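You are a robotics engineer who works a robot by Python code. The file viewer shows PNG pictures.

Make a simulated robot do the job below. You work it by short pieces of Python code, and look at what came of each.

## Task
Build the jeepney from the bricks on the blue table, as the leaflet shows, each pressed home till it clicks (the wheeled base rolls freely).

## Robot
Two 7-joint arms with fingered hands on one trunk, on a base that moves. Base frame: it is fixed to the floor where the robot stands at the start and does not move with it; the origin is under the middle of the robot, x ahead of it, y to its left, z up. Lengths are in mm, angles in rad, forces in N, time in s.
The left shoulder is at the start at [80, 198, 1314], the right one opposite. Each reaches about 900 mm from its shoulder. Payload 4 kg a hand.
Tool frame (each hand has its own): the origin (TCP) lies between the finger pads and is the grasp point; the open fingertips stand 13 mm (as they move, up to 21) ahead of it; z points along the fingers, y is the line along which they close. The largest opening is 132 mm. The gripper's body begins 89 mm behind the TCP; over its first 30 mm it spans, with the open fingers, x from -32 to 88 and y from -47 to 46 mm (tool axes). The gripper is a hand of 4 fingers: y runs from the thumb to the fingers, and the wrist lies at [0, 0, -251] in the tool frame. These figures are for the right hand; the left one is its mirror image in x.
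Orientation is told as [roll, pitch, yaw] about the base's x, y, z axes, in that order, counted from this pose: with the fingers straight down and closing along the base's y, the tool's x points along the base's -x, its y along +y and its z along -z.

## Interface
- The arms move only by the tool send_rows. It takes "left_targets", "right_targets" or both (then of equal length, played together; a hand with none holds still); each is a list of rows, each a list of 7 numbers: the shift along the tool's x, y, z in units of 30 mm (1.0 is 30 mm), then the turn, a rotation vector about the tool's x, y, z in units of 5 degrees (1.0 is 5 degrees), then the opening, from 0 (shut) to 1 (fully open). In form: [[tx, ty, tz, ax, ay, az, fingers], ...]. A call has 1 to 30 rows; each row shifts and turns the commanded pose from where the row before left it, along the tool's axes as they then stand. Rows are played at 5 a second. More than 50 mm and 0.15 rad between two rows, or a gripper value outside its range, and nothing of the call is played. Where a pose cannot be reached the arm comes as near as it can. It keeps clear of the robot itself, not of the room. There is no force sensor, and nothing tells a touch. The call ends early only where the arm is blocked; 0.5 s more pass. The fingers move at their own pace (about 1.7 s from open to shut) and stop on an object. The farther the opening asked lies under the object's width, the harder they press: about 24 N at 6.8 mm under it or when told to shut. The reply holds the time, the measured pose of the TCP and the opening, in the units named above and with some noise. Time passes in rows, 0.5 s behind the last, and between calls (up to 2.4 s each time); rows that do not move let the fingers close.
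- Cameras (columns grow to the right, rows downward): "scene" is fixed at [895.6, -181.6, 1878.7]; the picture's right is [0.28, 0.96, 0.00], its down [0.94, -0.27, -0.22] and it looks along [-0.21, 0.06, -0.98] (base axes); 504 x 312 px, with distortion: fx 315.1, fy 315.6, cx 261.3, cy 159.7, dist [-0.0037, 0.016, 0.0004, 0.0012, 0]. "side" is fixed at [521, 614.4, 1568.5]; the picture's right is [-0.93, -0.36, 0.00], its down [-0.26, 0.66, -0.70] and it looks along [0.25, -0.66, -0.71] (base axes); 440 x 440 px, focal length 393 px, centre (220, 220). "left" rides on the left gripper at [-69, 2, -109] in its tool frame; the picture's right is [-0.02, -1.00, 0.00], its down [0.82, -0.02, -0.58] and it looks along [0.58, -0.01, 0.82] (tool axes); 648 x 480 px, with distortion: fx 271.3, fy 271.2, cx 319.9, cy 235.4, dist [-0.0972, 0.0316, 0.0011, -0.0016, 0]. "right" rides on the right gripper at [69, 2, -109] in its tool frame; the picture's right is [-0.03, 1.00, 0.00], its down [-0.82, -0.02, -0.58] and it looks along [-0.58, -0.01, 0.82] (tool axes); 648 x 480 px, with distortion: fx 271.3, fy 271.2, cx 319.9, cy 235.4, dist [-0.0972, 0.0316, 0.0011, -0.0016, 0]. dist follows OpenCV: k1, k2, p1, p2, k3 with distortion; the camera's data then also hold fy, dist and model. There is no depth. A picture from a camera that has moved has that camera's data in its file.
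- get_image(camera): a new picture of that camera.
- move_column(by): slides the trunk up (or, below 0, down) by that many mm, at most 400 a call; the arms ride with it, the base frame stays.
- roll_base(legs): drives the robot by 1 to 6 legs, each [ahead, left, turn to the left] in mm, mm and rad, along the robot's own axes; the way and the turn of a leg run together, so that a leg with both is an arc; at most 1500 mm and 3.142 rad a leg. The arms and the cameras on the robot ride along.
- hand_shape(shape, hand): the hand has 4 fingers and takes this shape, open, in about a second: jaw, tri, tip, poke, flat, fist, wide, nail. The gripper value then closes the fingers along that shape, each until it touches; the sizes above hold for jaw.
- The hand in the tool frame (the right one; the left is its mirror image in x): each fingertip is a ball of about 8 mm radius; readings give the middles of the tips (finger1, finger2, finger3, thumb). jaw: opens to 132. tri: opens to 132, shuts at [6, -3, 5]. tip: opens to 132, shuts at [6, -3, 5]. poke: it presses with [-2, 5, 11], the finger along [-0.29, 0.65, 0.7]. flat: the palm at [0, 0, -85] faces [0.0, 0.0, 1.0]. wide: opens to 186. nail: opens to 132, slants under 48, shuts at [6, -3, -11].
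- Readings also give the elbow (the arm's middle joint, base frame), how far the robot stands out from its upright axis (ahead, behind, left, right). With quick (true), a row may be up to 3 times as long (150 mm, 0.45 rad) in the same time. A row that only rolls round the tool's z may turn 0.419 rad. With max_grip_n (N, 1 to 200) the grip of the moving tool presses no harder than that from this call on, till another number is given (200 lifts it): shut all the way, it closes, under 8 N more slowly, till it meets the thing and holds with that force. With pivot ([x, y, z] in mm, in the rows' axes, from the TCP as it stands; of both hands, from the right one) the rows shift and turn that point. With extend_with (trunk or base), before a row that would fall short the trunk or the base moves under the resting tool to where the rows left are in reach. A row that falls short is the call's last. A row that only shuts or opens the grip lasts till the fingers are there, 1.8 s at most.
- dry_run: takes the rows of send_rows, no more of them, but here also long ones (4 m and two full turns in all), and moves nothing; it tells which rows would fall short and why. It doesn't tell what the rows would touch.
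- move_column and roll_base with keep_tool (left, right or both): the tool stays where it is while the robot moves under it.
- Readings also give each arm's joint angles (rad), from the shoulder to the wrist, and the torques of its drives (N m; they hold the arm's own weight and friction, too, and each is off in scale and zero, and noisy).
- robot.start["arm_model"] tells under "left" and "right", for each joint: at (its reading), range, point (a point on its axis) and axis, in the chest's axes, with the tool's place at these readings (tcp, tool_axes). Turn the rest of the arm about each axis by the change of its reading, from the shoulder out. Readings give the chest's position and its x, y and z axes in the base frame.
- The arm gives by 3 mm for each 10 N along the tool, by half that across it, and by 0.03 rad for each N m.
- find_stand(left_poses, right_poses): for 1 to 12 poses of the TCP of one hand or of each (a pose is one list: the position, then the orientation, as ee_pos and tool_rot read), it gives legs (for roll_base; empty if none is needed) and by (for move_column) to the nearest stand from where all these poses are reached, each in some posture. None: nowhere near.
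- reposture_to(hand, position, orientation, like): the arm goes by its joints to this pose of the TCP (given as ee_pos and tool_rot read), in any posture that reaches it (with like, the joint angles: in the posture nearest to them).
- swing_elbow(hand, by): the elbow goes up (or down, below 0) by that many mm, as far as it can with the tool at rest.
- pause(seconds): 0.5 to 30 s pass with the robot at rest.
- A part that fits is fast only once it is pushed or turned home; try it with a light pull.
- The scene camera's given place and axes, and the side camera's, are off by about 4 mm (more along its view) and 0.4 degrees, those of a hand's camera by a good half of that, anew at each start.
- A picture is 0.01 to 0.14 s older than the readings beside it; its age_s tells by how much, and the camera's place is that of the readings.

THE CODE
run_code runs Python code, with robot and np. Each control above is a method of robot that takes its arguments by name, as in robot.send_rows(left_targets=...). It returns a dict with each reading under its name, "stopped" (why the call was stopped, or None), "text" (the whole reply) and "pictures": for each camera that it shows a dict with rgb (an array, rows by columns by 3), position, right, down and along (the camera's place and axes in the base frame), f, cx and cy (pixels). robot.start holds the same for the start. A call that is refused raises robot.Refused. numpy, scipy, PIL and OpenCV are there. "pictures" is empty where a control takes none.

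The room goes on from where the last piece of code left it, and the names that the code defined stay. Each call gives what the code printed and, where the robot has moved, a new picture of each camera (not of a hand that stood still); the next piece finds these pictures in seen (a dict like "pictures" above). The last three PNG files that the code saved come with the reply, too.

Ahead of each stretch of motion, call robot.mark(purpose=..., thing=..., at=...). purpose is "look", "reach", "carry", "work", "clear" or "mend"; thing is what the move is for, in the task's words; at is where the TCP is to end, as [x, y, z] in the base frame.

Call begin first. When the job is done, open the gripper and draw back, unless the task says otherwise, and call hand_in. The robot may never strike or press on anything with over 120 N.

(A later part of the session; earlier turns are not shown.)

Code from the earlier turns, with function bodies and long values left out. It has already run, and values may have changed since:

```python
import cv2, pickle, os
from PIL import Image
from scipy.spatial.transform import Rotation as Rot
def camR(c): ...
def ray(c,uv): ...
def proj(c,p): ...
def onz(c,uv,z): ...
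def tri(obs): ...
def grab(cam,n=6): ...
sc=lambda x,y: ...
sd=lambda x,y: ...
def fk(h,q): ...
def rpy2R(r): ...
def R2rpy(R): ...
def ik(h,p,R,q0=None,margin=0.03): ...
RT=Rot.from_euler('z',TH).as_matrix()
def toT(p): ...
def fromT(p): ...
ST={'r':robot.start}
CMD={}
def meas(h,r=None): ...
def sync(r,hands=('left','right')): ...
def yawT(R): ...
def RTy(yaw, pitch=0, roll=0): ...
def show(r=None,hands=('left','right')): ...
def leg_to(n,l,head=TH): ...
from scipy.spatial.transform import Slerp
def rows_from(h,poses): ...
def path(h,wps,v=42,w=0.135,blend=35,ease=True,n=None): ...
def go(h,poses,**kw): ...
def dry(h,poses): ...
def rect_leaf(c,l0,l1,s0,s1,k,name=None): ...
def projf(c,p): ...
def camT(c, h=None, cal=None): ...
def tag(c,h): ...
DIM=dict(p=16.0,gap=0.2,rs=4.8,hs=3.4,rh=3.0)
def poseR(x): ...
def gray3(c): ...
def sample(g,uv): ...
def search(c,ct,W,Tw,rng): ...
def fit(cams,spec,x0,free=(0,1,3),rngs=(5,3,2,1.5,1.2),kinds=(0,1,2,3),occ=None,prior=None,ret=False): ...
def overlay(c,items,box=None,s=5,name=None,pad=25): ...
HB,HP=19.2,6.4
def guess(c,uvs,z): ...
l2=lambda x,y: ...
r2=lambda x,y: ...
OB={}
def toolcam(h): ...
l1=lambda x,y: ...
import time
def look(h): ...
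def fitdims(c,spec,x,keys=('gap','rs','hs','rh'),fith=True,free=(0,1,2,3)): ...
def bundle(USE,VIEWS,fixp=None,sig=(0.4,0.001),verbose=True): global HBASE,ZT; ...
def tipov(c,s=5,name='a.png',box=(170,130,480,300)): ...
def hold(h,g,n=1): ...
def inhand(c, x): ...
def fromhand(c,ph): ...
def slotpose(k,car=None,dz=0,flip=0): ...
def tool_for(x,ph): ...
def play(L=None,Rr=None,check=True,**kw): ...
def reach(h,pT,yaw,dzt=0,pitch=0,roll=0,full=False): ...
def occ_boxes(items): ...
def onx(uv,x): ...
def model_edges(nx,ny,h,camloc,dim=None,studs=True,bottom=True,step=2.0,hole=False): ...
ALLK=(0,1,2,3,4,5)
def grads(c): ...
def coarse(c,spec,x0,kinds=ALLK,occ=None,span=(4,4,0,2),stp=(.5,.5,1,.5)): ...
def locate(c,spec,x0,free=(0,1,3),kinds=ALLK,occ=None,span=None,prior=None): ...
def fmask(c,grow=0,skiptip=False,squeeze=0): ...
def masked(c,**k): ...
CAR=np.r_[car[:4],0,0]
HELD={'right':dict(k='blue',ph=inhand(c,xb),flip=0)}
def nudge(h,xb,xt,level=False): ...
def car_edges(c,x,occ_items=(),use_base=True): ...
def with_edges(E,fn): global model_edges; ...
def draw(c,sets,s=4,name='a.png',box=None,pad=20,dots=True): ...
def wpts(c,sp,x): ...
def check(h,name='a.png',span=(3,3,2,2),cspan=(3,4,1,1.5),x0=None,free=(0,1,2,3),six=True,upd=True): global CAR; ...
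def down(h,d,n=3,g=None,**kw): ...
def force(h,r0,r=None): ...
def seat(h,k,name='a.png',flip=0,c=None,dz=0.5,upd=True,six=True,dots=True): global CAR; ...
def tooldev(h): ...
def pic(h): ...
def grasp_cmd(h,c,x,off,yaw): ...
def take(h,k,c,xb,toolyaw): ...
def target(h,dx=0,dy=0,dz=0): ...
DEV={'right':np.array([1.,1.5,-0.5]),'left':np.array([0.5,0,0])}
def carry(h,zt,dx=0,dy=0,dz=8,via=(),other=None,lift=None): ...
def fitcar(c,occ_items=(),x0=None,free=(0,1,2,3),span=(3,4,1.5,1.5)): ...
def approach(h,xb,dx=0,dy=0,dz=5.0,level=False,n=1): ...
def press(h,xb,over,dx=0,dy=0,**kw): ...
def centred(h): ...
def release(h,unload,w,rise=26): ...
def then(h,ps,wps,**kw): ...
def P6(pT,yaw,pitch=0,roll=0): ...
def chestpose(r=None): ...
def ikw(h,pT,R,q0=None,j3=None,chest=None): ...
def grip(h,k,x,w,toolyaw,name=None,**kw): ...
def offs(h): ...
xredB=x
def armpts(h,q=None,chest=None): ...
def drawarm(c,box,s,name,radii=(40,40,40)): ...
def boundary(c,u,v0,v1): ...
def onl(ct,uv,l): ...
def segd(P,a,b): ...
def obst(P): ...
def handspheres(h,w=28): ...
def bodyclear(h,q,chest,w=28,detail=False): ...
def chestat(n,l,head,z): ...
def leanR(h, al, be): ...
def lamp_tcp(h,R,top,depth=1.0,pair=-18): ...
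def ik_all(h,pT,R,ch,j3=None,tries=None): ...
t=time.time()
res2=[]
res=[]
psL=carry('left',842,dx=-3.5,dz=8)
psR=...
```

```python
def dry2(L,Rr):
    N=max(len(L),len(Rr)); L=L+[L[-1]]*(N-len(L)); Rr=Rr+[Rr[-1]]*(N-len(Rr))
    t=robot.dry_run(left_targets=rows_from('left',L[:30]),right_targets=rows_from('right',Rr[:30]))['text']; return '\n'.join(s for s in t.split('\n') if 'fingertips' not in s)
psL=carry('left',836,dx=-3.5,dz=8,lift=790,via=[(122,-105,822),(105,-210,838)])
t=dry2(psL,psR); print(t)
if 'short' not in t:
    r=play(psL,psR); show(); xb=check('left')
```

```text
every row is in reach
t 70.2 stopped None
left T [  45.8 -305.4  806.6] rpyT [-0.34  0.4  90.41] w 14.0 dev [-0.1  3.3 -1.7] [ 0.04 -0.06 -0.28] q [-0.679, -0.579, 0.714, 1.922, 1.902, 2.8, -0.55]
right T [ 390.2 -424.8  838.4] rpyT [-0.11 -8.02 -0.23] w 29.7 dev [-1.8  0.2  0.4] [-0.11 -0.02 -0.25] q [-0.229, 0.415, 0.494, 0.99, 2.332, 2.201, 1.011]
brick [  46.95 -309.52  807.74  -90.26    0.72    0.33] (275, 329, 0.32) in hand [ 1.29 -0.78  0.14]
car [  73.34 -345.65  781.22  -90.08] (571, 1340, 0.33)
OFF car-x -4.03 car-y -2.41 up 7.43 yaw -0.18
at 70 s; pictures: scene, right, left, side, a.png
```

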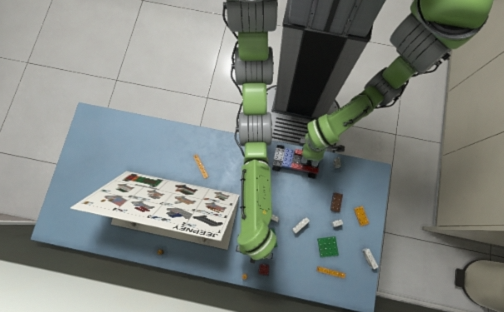

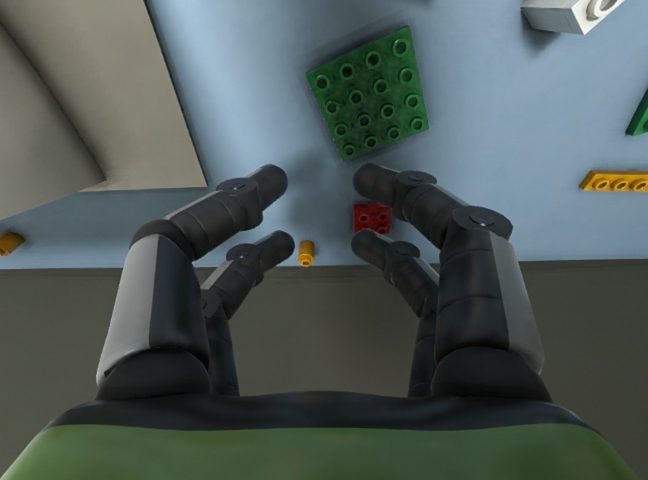

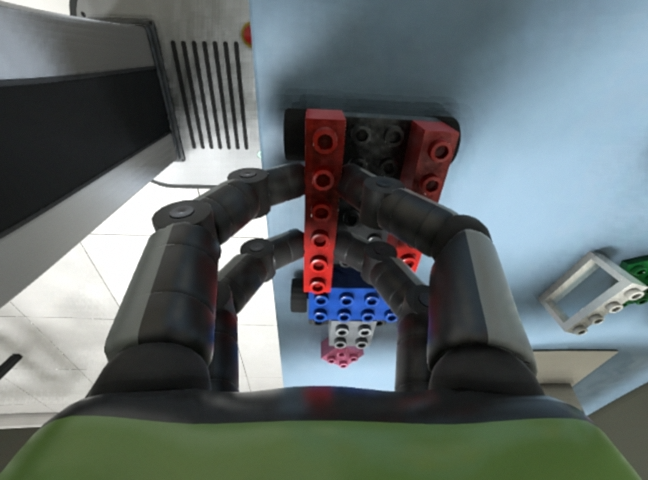

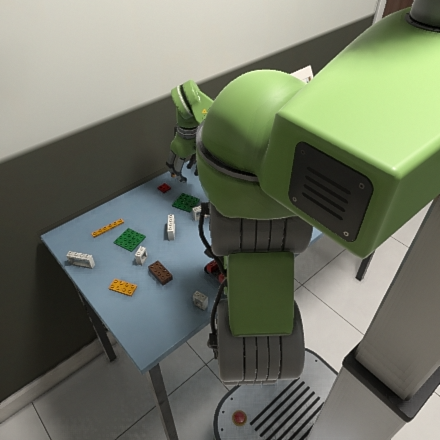

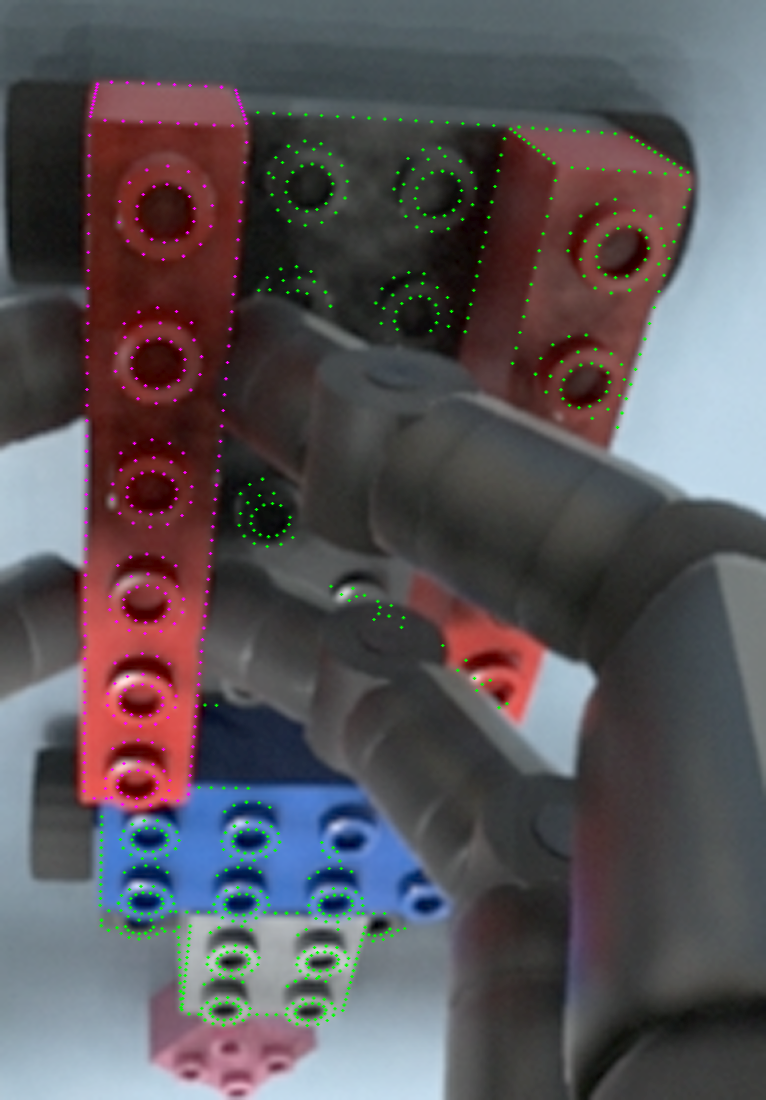

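```python
r=approach('left',xb,dx=-0.4,dz=5.4,n=2); r0=r
xb=check('left'); o=offs('left')
```

```text
brick [  48.78 -311.66  804.61  -89.78    1.14    0.08] (278, 329, 0.29) in hand [ 1.41 -0.72  0.37]
car [  72.05 -344.36  780.72  -90.03] (604, 1329, 0.29)
OFF car-x -0.61 car-y 0.76 up 4.84 yaw 0.25
at 71 s; pictures: scene, left, side, a.png
```

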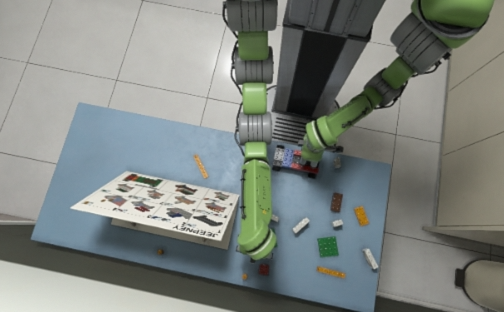

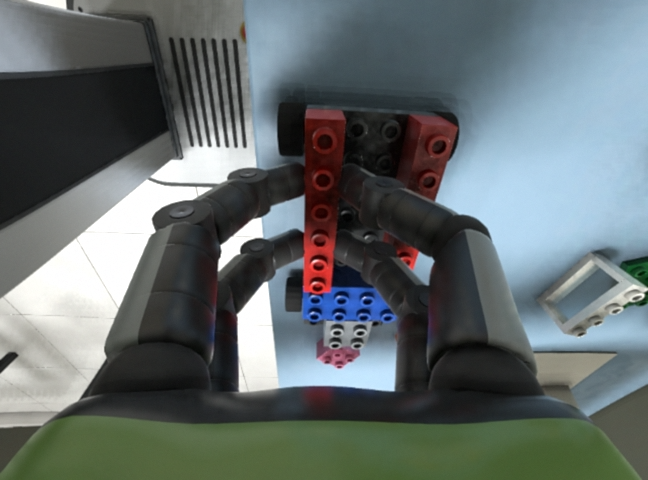

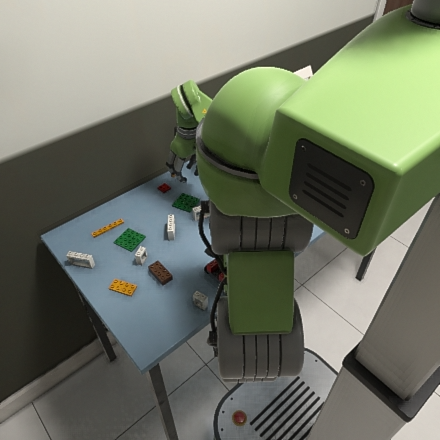

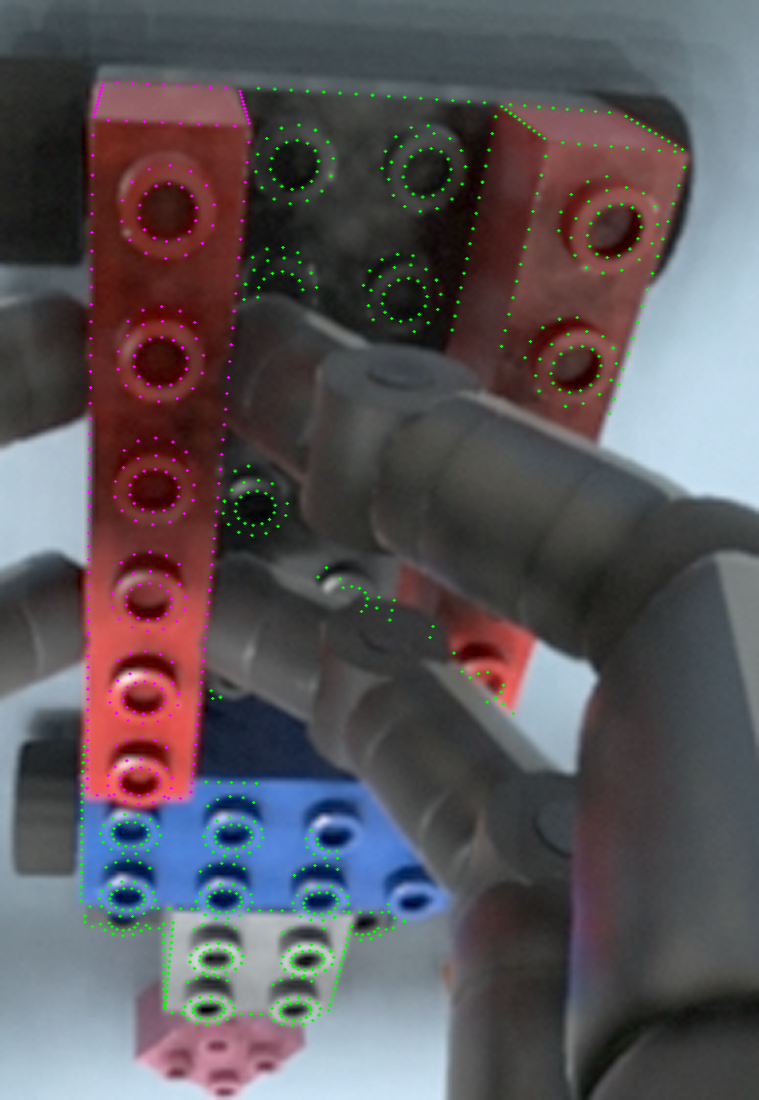

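```python
def setpress(h,xb,depth,dx=0,dy=0,tol=(0.9,0.55,4.15),**kw):
    r0=ST['r']; r=press(h,xb,0,dx=dx,dy=dy); print('F',force(h,r0))
    xb=check(h,**kw); o=offs(h)
    if abs(o[0])<tol[0] and abs(o[1])<tol[1] and o[2]<tol[2]:
        r=down(h,depth,n=int(np.ceil(depth/4.5))); print('F',force(h,r0),r[h+'_fingertips']); xb=check(h,span=(3,3,4,2),**kw); centred(h)
    else: print('NOT CENTRED')
    return xb
xb=setpress('left',xb,18)
```

```text
F 5.7
brick [  48.87 -313.66  802.6   -89.97    1.05   -0.37] (270, 329, 0.29) in hand [ 1.37 -0.68 -0.13]
car [  72.53 -345.48  780.66  -90.04] (587, 1341, 0.28)
OFF car-x 0.25 car-y 0.35 up 2.87 yaw 0.08
F 44.2 [[-18.0, 13.0, 3.9], [18.3, 13.6, 3.4], [17.4, -11.1, 3.8], [-19.0, -12.5, 3.9]]
brick [  49.06 -317.81  798.73  -90.06    1.12   -0.31] (275, 329, 0.27) in hand [ 1.42  0.08 -1.27]
car [  72.68 -349.6   780.18  -90.11] (581, 1325, 0.28)
OFF car-x 0.32 car-y 0.31 up -0.56 yaw 0.05
up if centred -0.05
at 73 s; pictures: scene, left, side, a.png
```

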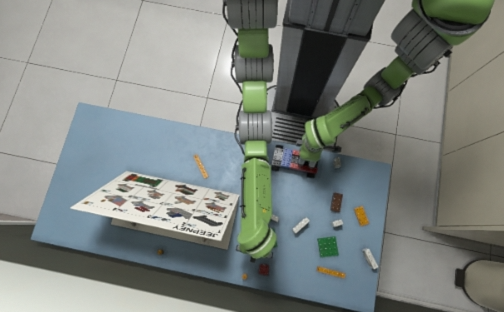

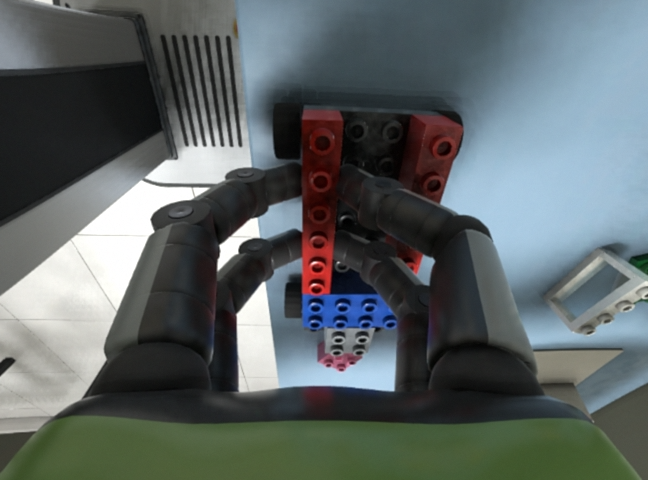

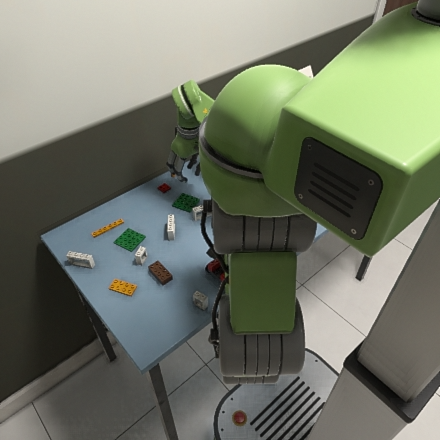

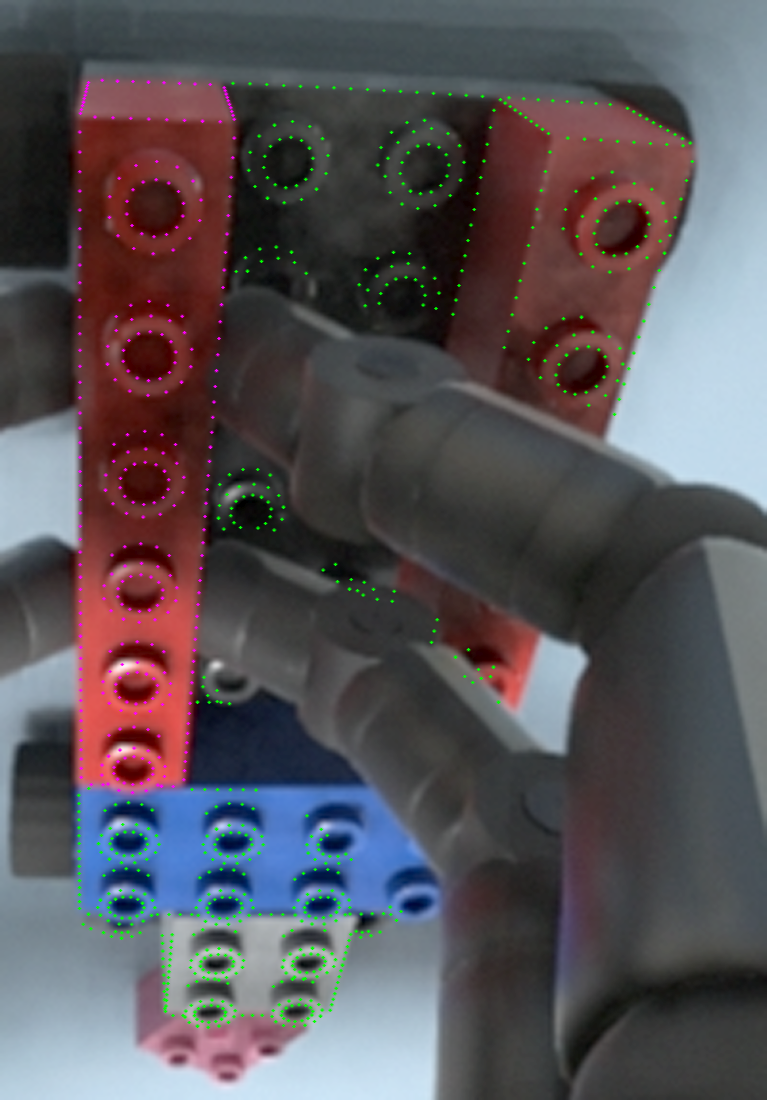

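```python
r=go('left',release('left',18,28))
c=seat('left','redN',name=None); c=seat('left','redF',name=None)
ps=path('left',[(CMD['left'][0]+RT@[25,20,14],None,None),(fromT([190,-200,880]),RTy(150),30/132)],blend=20)
r=go('left',ps)
robot.mark(purpose='reach',thing='yellow round lamp',at=fromT([477,-442,770]).tolist())
gR,gL=CMD['right'][2],CMD['left'][2]
r=robot.roll_base(legs=[leg_to(-160,-325,head=r['robot x, y, heading'][2])]); sync(r); show(); print(toT(r['robot x, y, heading'][:2]+[0]),r['chest position'])
print(bodyclear('right',None,None,detail=True))
c=look('right'); x,q=locate(c,*OB['lamp1'],free=(0,1),span=(4,4,0,0)); print(x,q,c['tcp']); draw(c,[wpts(c,(0,0,HB),x)],s=10,pad=25)
```

```text
car [  71.89 -345.74  780.34  -89.87] (766, 1391, 0.31) | redN OFF car-x 0.26 car-y 0.38 up -0.46 yaw 0.18 tilt 1.87 0.10 (287, 329, 0.23) | up if centred 0.27 (296, 329, 0.44)
car [  72.   -345.89  779.98  -89.89] (900, 1322, 0.37) | redF OFF car-x -0.18 car-y -0.10 up 0.25 yaw 0.30 tilt -0.27 0.53 (155, 392, 0.2) | up if centred -0.09 (153, 393, 0.21)
t 79.8 stopped None
left T [ 265.4 -178.3  876.8] rpyT [  0.29  -0.06 150.  ] w 30.7 dev [0. 0. 0.] [0. 0. 0.] q [-0.15, -0.517, 1.3, 1.281, 1.829, 2.88, -0.11]
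right T [ 466.1 -404.8  837.5] rpyT [ 0.   -8.02 -0.11] w 29.7 dev [0. 0. 0.] [0. 0. 0.] q [-0.229, 0.414, 0.485, 0.993, 2.342, 2.183, 1.021]
[-161.47 -322.22    0.  ] [510.2, 127.9, 1256.5]
(array([ 61.9, 146.3,  47.4,  89.5]), array([62, 60, 22,  1]))
[ 494.93 -442.72  768.03    0.      0.      0.  ] (0, 79, None) [ 464.82 -405.13  838.55]
at 80 s; pictures: scene, right, left, side, a.png
```

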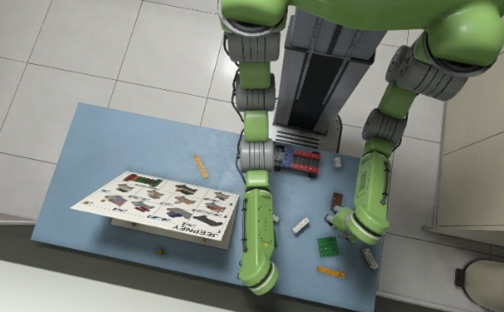

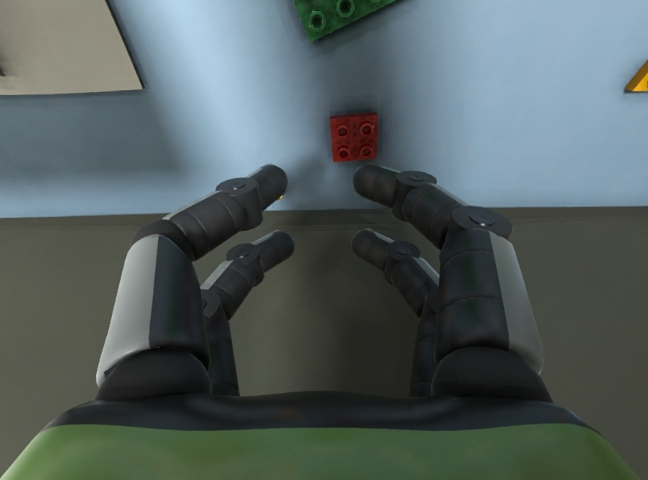

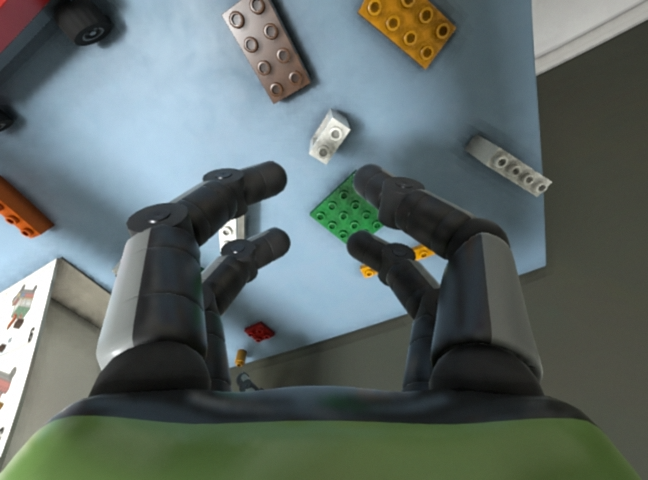

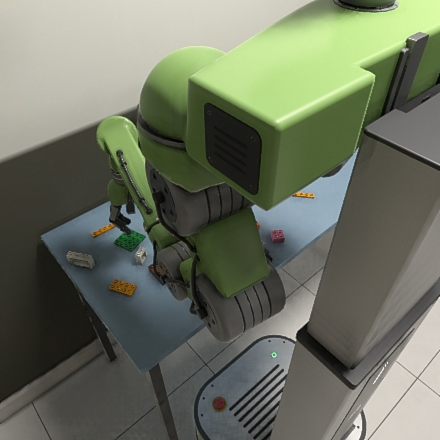

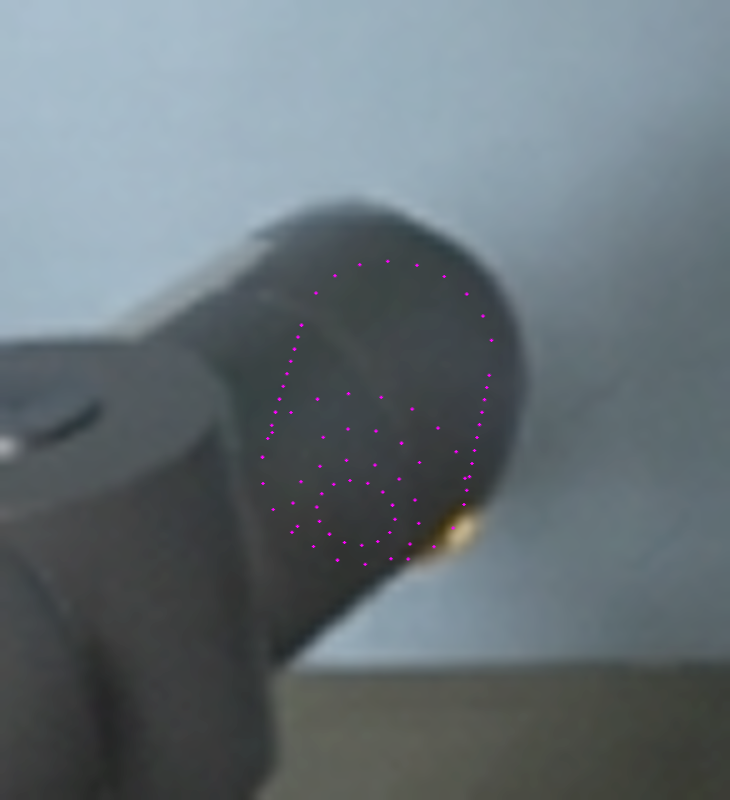

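```python
Rlamp=leanR('right',-8,0); pT=lamp_tcp('right',Rlamp,OB['lamp1'][1],depth=1.5)
r=go('right',path('right',[(fromT(pT+[0,1,40]),Rlamp,None),(fromT(pT+[0,0,16]),Rlamp,None)],v=25,blend=15)); show(hands=['right']); print(bodyclear('right',None,None,detail=True))
c=look('right'); x,q=locate(c,*OB['lamp1'],free=(0,1),span=(4,4,0,0)); print(x,q,c['tcp'])
xr,q=locate(c,*OB['redplate'],free=(0,1,2,3)); print(xr,q)
x2,q=fit([c],(0,0,HB),x,free=(0,1,2),kinds=ALLK,rngs=(1,1,1)); print(x2,q)
draw(c,[wpts(c,(0,0,HB),x)],s=10,pad=30)
```

```text
t 81.2 stopped None
right T [ 476.7 -441.9  784.3] rpyT [ 0.   -8.02 -0.11] w 29.7 dev [-0.2 -0.1 -0.7] [-0.   -0.02 -0.11] q [-0.154, 0.457, 0.353, 0.942, 2.473, 1.97, 1.073]
(array([ 18.1, 105.2,  36.6,  37.4]), array([63, 61, 15,  1]))
[ 495.83 -441.84  768.03    0.      0.      0.  ] (72, 77, 0.4) [ 475.69 -443.23  785.33]
[ 462.26 -381.69  754.44    4.09    0.      0.  ] (171, 235, 0.2)
[ 497.83 -441.8   765.53    0.      0.      0.  ] (70, 77, 0.38)
at 81 s; pictures: scene, right, side, a.png
```

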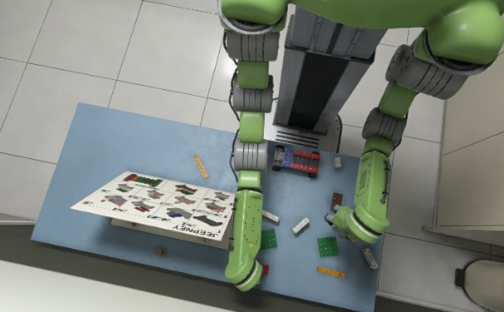

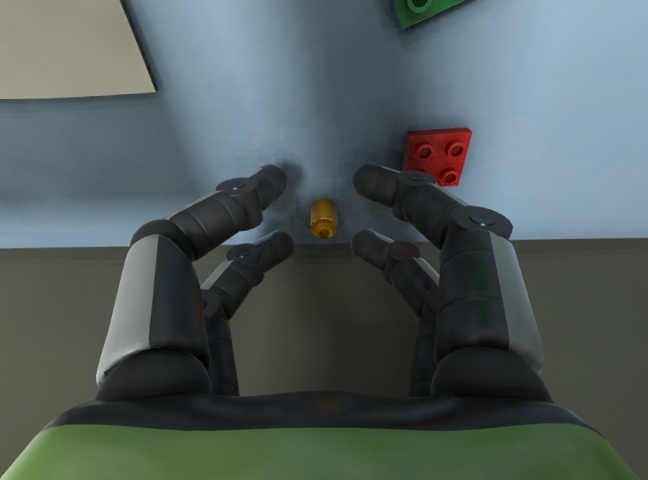

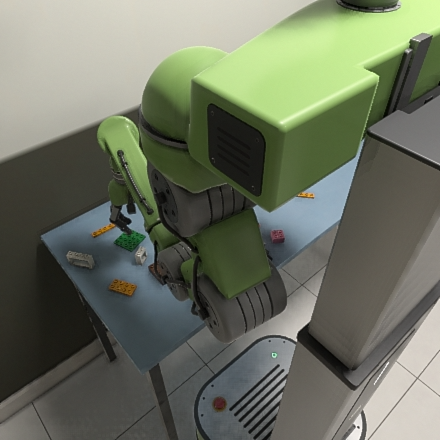

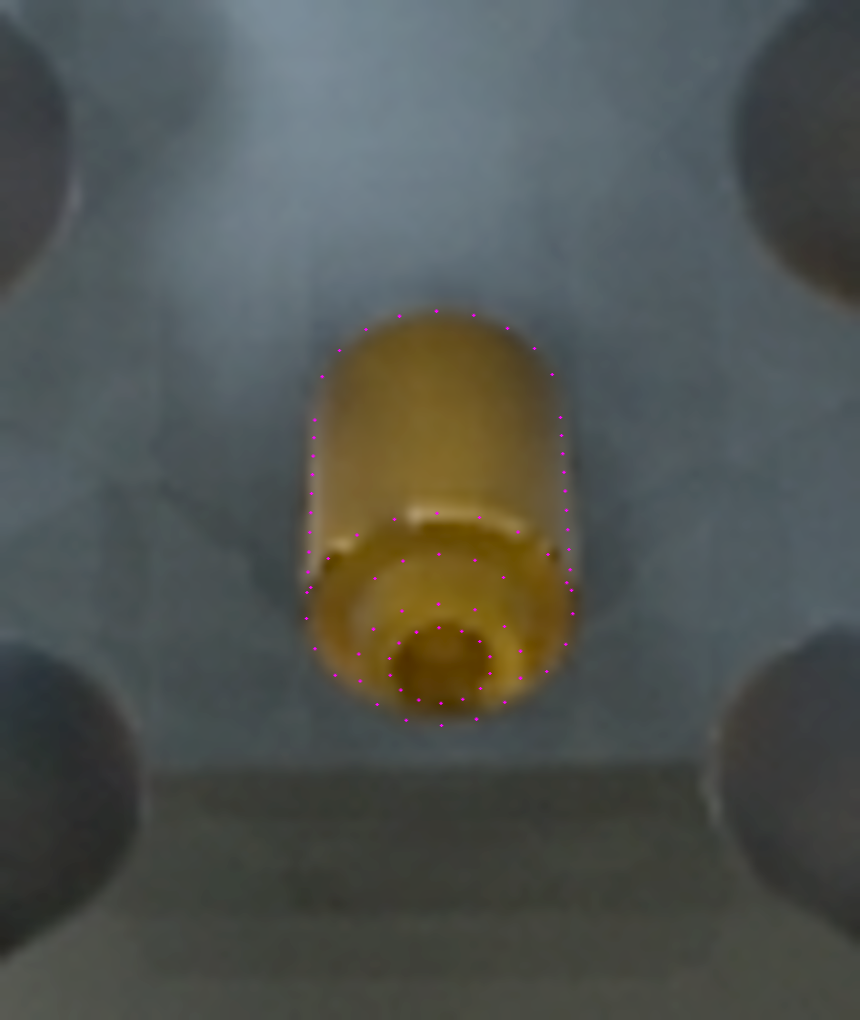

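```python
OB['redplate'][1]=xr
x,q=locate(c,(0,0,HB),np.r_[x[:2],xr[2]-HP+HB,0,0,0],free=(0,1),span=(2,2,0,0)); print(x,q)
want=lamp_tcp('right',RT@c['Rt'],x,depth=1.5); p=CMD['right'][0]+RT@(want-c['tcp']); R=CMD['right'][1]
r=go('right',path('right',[(p,R,26/132)],v=8)); show(hands=['right'])
c=look('right'); xr,q=locate(c,*OB['redplate'],free=(0,1,2,3)); print(xr,q)
x,q=locate(masked(c,skiptip=True),(0,0,HB),np.r_[x[:2],xr[2]-HP+HB,0,0,0],free=(0,1),span=(3,3,0,0)); print(x,q,'in hand',inhand(c,x)[0],'want',c['Rt'].T@(x[:3]-lamp_tcp('right',RT@c['Rt'],x,depth=1.5)),r['right_fingertips'])
draw(c,[wpts(c,(0,0,HB),x)],s=10,pad=30)
```

```text
[ 496.52 -441.83  767.24    0.      0.      0.  ] (71, 77, 0.36)
t 82.3 stopped None
right T [ 478.7 -440.6  768.8] rpyT [-0.11 -8.08  0.11] w 25.4 dev [-0.6 -0.3  1. ] [-0.11 -0.08  0.1 ] q [-0.157, 0.483, 0.307, 0.911, 2.508, 1.897, 1.114]
[ 462.11 -380.99  754.84    3.97    0.      0.  ] (151, 232, 0.2)
[ 496.61 -441.29  767.64    0.      0.      0.  ] (72, 77, 0.32) in hand [-18.54  -0.43   4.18] want [-18.21  -0.     3.51] [[17.6, 21.3, 5.1], [-18.0, 21.9, 4.7], [-18.1, -21.2, 5.5], [18.3, -19.6, 5.1]]
at 82 s; pictures: scene, right, side, a.png
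```

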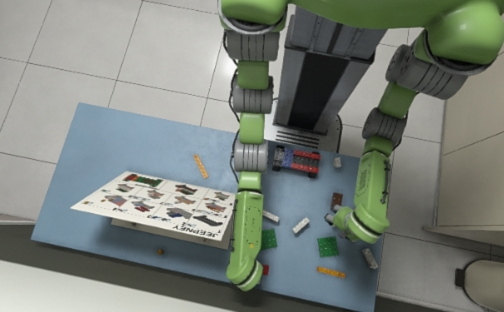

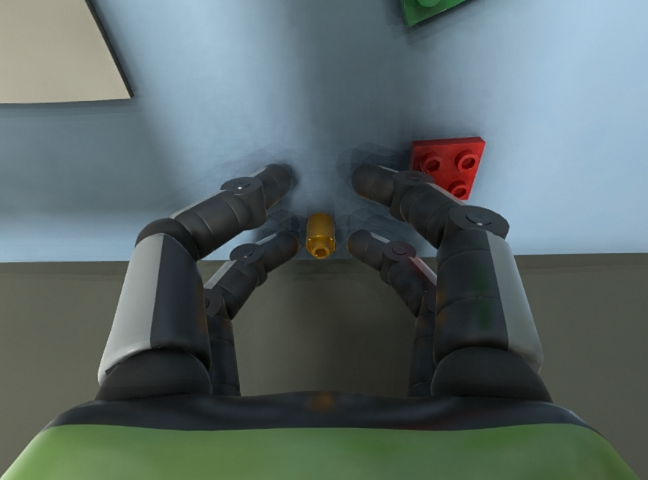

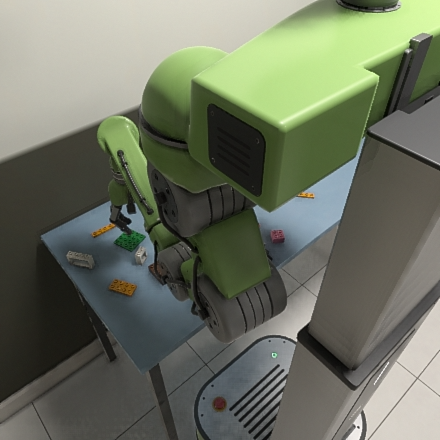

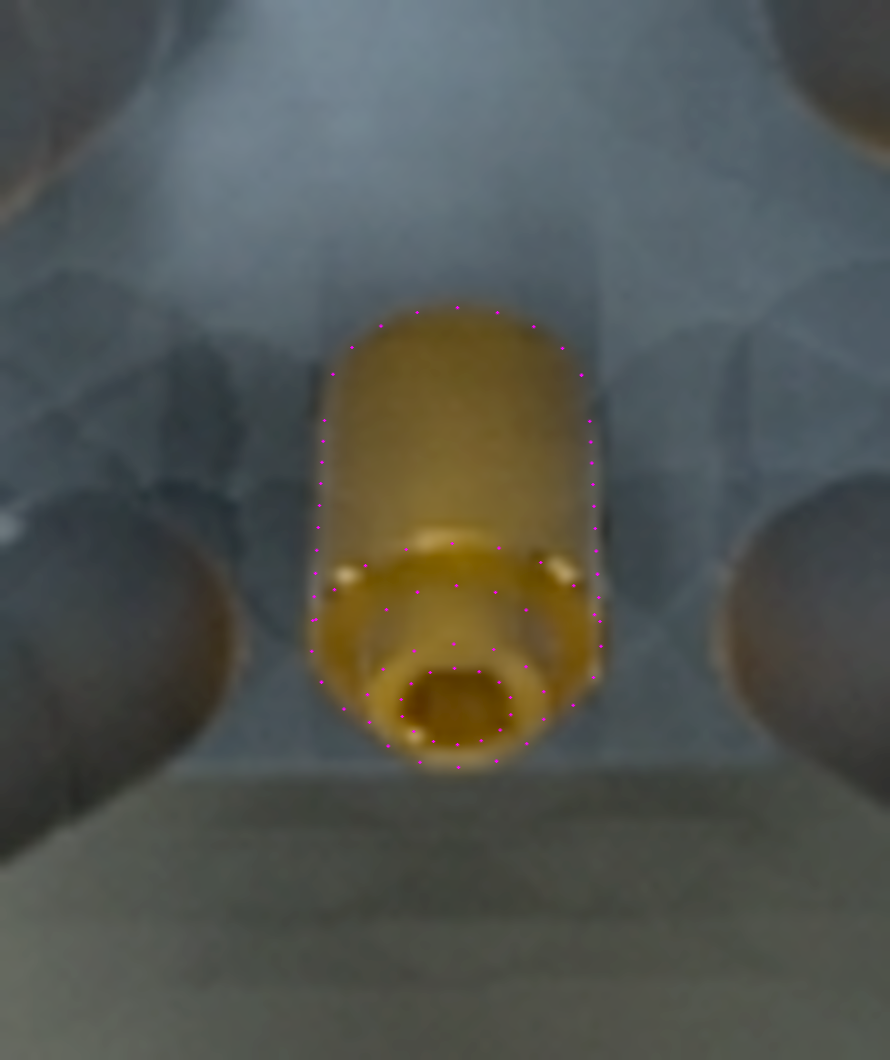

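```python
p,R,g=CMD['right']; p=p+R@[0,-0.9,0]-[0,0,1.0]
r=go('right',[(p,R,22/132),(p,R,22/132),(p,R,8/132)]); print(r['right_gripper_width'],r['right_fingertips'])
c=pic('right'); cH=masked(c,skiptip=True); xr,q=locate(masked(c,grow=1),*OB['redplate'],free=(0,1,2,3)); print(xr,q)
xb,q=locate(cH,(0,0,HB),np.r_[x[:2],xr[2]-HP+HB,0,0,0],free=(0,1),span=(3,3,0,0)); print(xb,q,'in hand',inhand(c,xb)[0])
x6,q=fit([cH],(0,0,HB),xb,free=(0,1,4,5),kinds=ALLK,rngs=(1.25,1,1)); print(x6,q)
draw(c,[wpts(c,(0,0,HB),x6)],s=10,pad=30)
```

```text
10.3 [[17.2, 3.9, 0.9], [-17.7, 13.1, 3.8], [-18.3, -12.0, 5.4], [18.9, -7.3, 2.1]]
[ 462.9  -381.84  755.04    4.27    0.      0.  ] (188, 231, 0.2)
[ 495.92 -441.33  767.84    0.      0.      0.  ] (61, 77, 0.29) in hand [-17.16   0.99   2.44]
[ 495.9  -441.23  767.84    0.     -1.36   -0.59] (60, 77, 0.21)
at 84 s; pictures: scene, right, side, a.png
```

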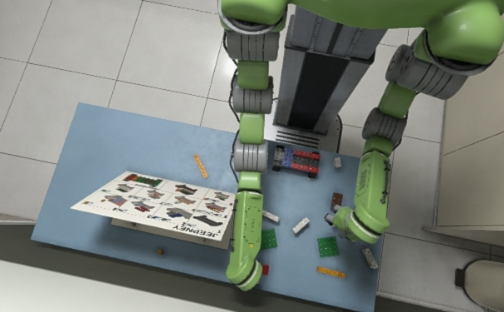

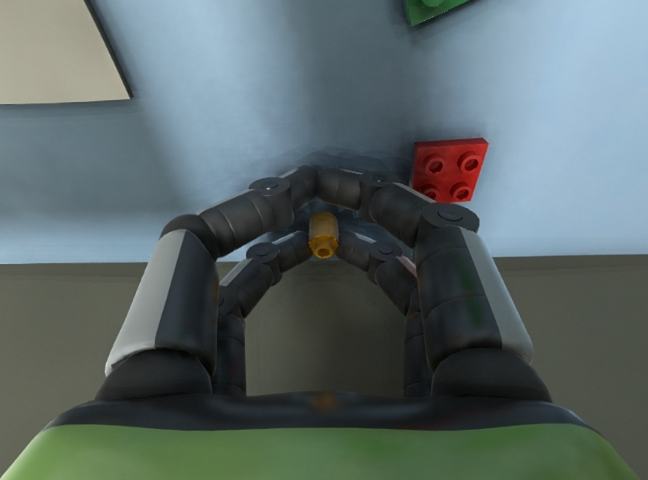

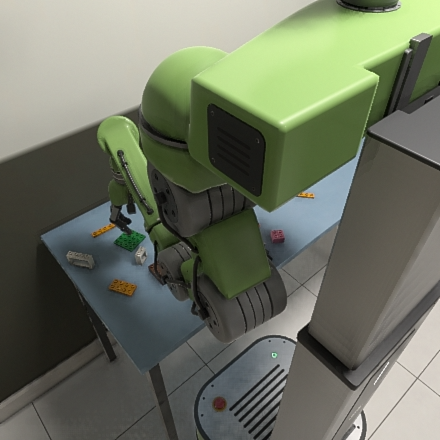

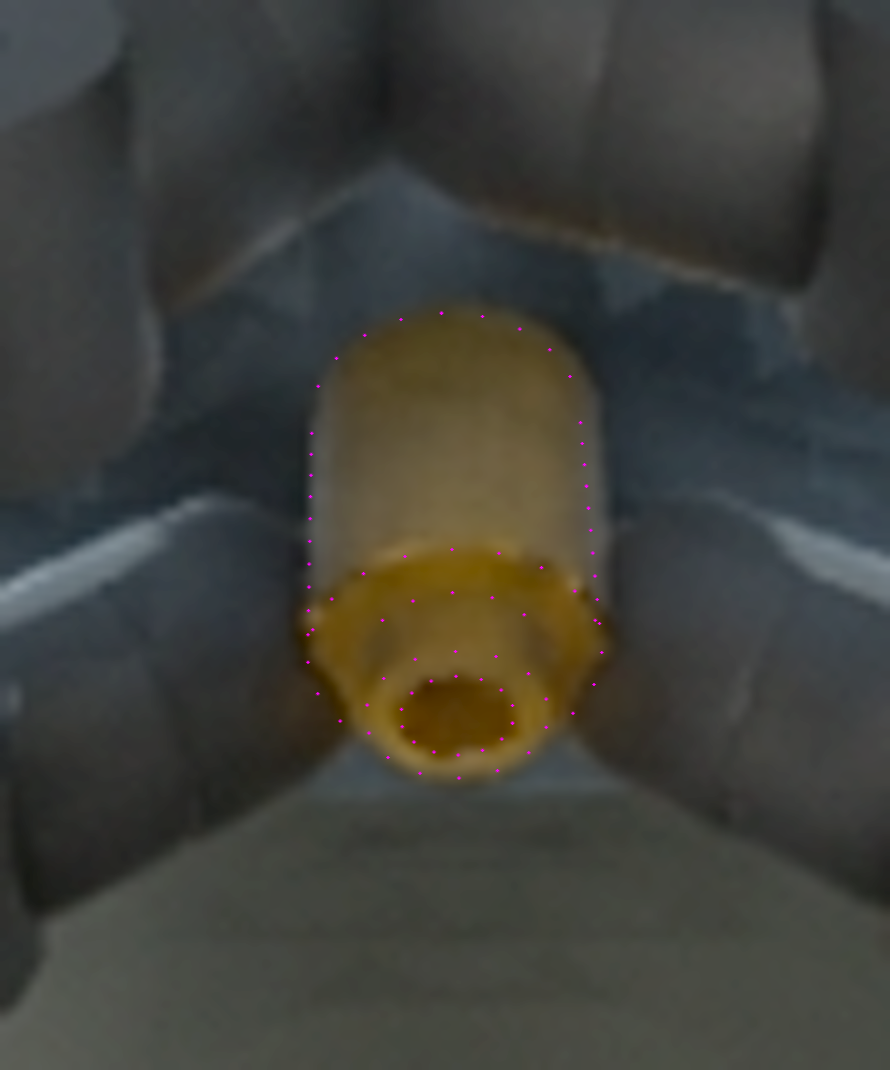

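```python
DIM['rl']=7.85
xb,q=locate(cH,(0,0,HB),xb,free=(0,1),span=(1,1,0,0)); print(xb,q)
HELD['right']=dict(k='lampF',ph=inhand(c,xb),flip=257)
p,R=tool_for(target('right',dx=1.0,dy=3,dz=8),HELD['right']['ph']); p=p-RT@DEV['right']; print(toT(p),yawT(R))
a,Ra,g=CMD['right']; sl=Slerp([0,1],Rot.from_matrix([Ra,R]))
ps=path('right',[(a+RT@[-6,2,40],None,None),(fromT([400,-405,835]),sl(.1).as_matrix(),None),(fromT([270,-385,838]),sl(.5).as_matrix(),None),(np.r_[p[:2],838]+RT@[8,0,0],R,None),(p,R,None)],w=0.145,blend=25)
print(len(ps),dry('right',ps))
robot.mark(purpose='carry',thing='yellow round lamp',at=p.tolist())
r=go('right',ps); show(hands=['right']); print(r['right_fingertips'])
xb=check('right',free=(0,1),span=(2,2,0,0),six=False)
```

```text
[ 495.89 -441.11  767.84    0.      0.      0.  ] (65, 77, 0.41)
[ 115.44 -422.94  807.69] [  0.04  -8.32 167.1 ]
24 every row is in reach
right fingertips at the last pose, as now bent (base frame): [[713.0, -104.0, 804.0], [680.0, -88.0, 807.0], [696.0, -69.0, 806.0], [721.0, -96.0, 803.0]]
t 89.3 stopped None
right T [ 114.7 -426.7  808. ] rpyT [  0.06  -8.42 167.42] w 7.5 dev [-0.8 -3.8  0.3] [0.   0.11 0.32] q [-0.365, -1.051, 1.381, 1.466, 2.26, 2.477, -1.934]
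[[17.9, 11.4, 5.1], [-18.5, 13.4, 4.3], [-18.4, -12.7, 5.4], [18.4, -12.1, 4.7]]
brick [  99.38 -423.17  808.14  167.54    0.16   -0.4 ] (73, 77, 0.26) in hand [-15.44   0.69   2.18]
car [  71.11 -344.97  780.64  -89.86] (252, 1435, 0.28)
OFF car-x 6.26 car-y 4.04 up 8.39 yaw 0.40
at 89 s; pictures: scene, right, side, a.png
```

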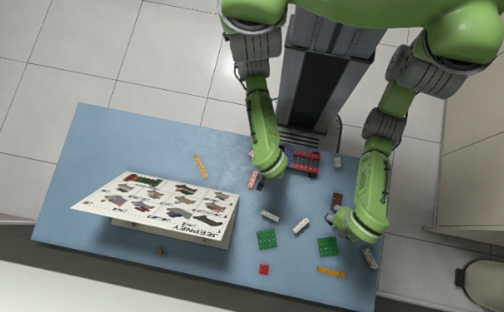

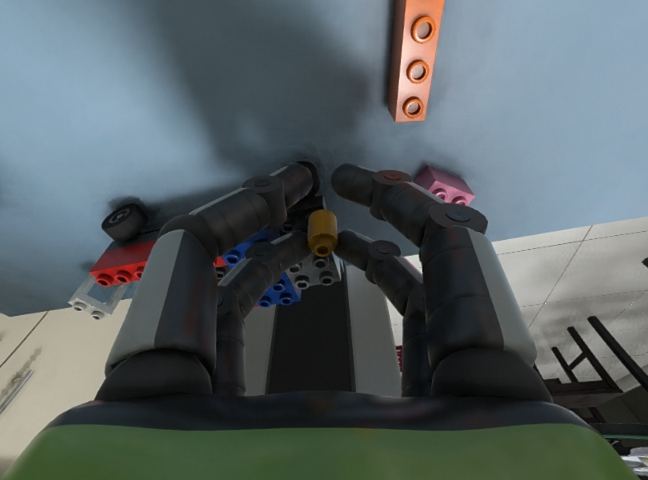

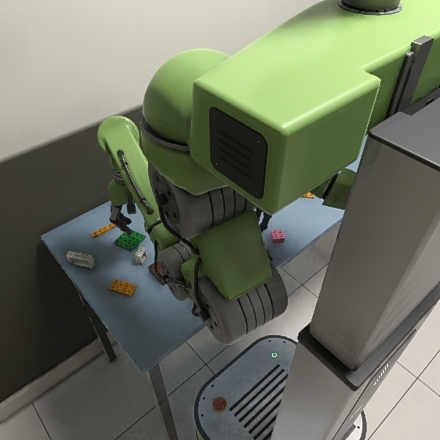

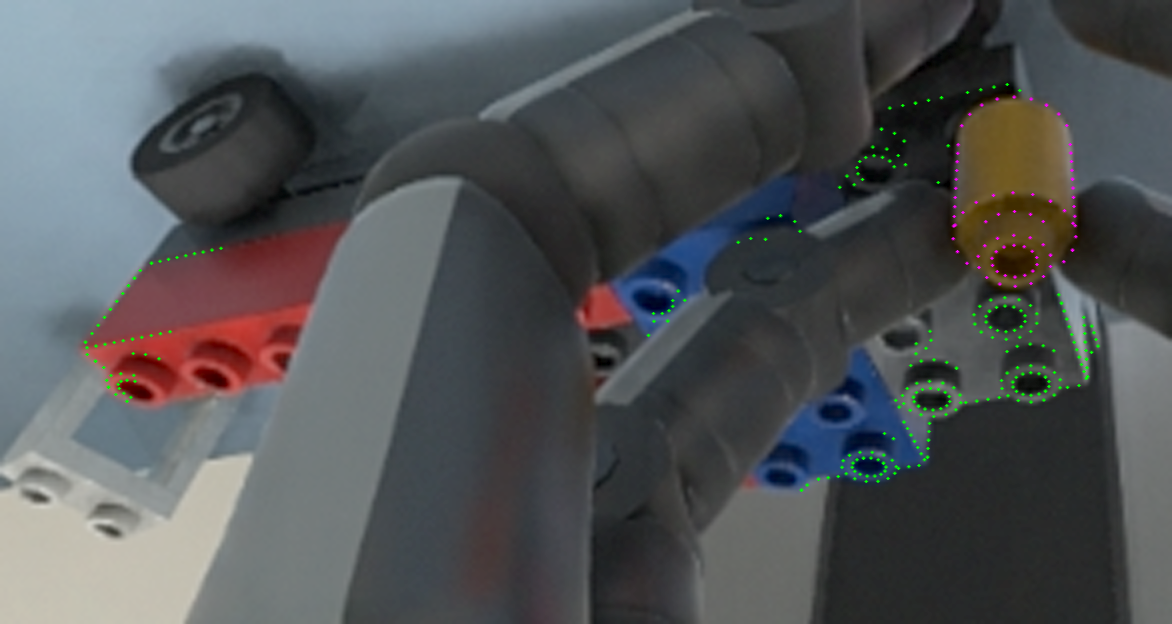

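```python
c2=HELD['right']['c']; cH2=masked(c2,skiptip=True)
for cc,x0 in ((cH,np.r_[495.89,-441.11,767.84,0,0,0]),(cH2,xb)):
    for kinds in (ALLK,(3,4),(1,2)):
        x3,q=fit([cc],(0,0,HB),x0,free=(0,1,2),kinds=kinds,rngs=(1.25,1,1)); print(kinds,inhand(cc,x3)[0],q)
    x3,q=fit([cc],(0,0,HB),x0,free=(0,1,4,5),kinds=ALLK,rngs=(1.25,1,1)); print('tilt',x3,inhand(cc,x3)[0],q)
box=(280,195,365,275)
ims=[cv2.resize((255*(cc['rgb'][box[1]:box[3],box[0]:box[2]]/255.)**.6).astype(np.uint8),None,fx=9,fy=9,interpolation=cv2.INTER_CUBIC) for cc in (cH,cH2)]
Image.fromarray(np.hstack(ims)).save('a.png')
```

```text
(0, 1, 2, 3, 4, 5) [-16.64   1.25   1.8 ] (65, 77, 0.39)
(3, 4) [-14.98   1.21  -0.24] (26, 28, 0.24)
(1, 2) [-14.9    1.39  -1.78] (21, 29, 0.2)
tilt [ 495.9  -441.09  767.84    0.     -0.56   -1.03] [-17.15   1.24   2.43] (65, 77, 0.32)
(0, 1, 2, 3, 4, 5) [-14.96   0.69   1.51] (71, 77, 0.25)
(3, 4) [-15.03   0.72   1.64] (25, 28, 0.14)
(1, 2) [-13.47   0.66  -1.41] (29, 29, 0.17)
tilt [  99.37 -423.18  808.14  167.54   -0.16   -0.18] [-15.45   0.71   2.19] (73, 77, 0.27)
at 89 s; pictures: a.png
```

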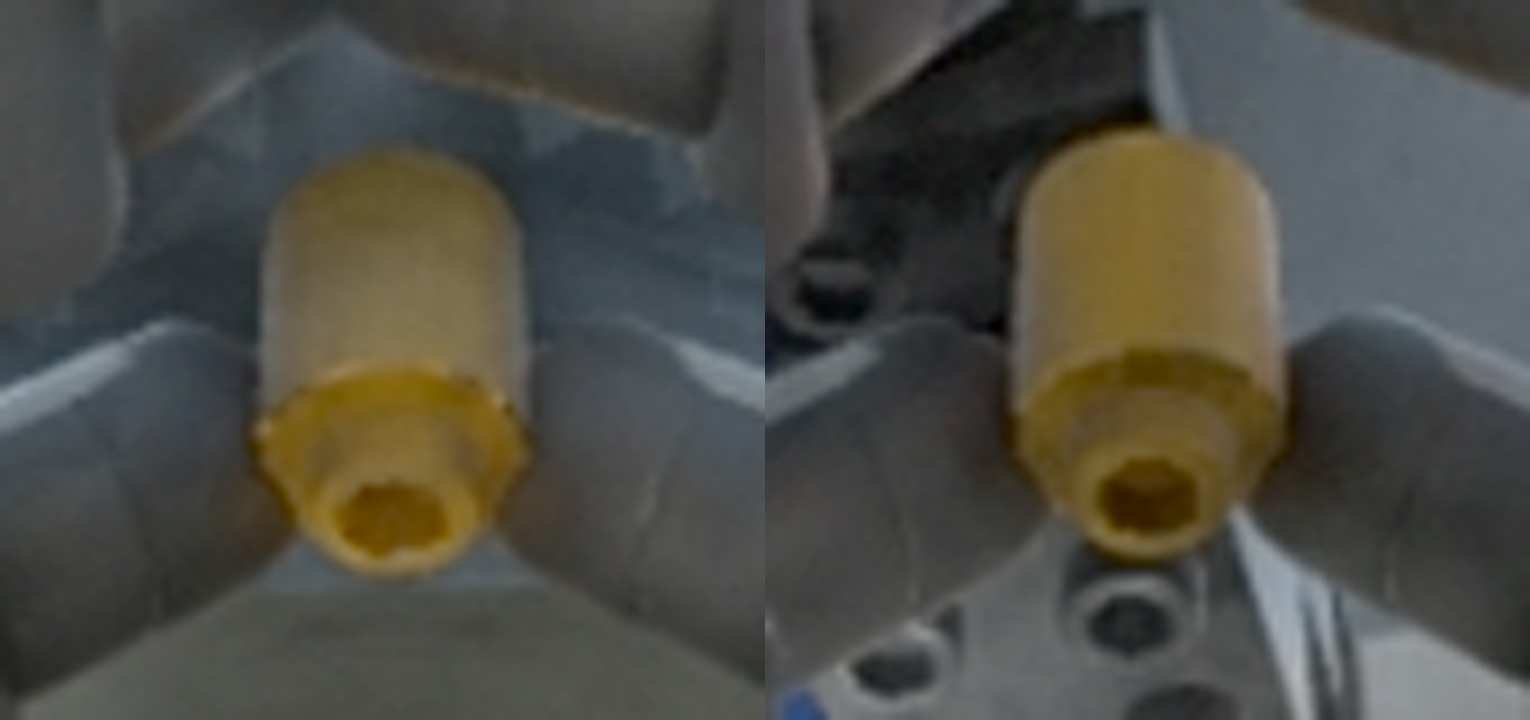

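```python
HELD['right']['flip']=xb[3]-CAR[3]
r=approach('right',xb,dx=0,dy=0.4,dz=5.6,n=2); r0=r
xb=check('right',free=(0,1),span=(2,2,0,0),six=False)
def zoom(h,box=(270,170,380,300),s=8,name='b.png',g=.55):
    c=pic(h); Image.fromarray(cv2.resize((255*(c['rgb'][box[1]:box[3],box[0]:box[2]]/255.)**g).astype(np.uint8),None,fx=s,fy=s,interpolation=cv2.INTER_CUBIC)).save(name)
zoom('right')
```

```text
brick [  95.2  -414.82  805.38  167.39    0.12   -0.36] (70, 77, 0.32) in hand [-15.15   0.64   2.14]
car [  70.42 -339.98  780.06  -89.9 ] (247, 1440, 0.25)
OFF car-x 2.92 car-y 0.64 up 6.02 yaw -0.11
at 90 s; pictures: scene, right, side, a.png, b.png
```

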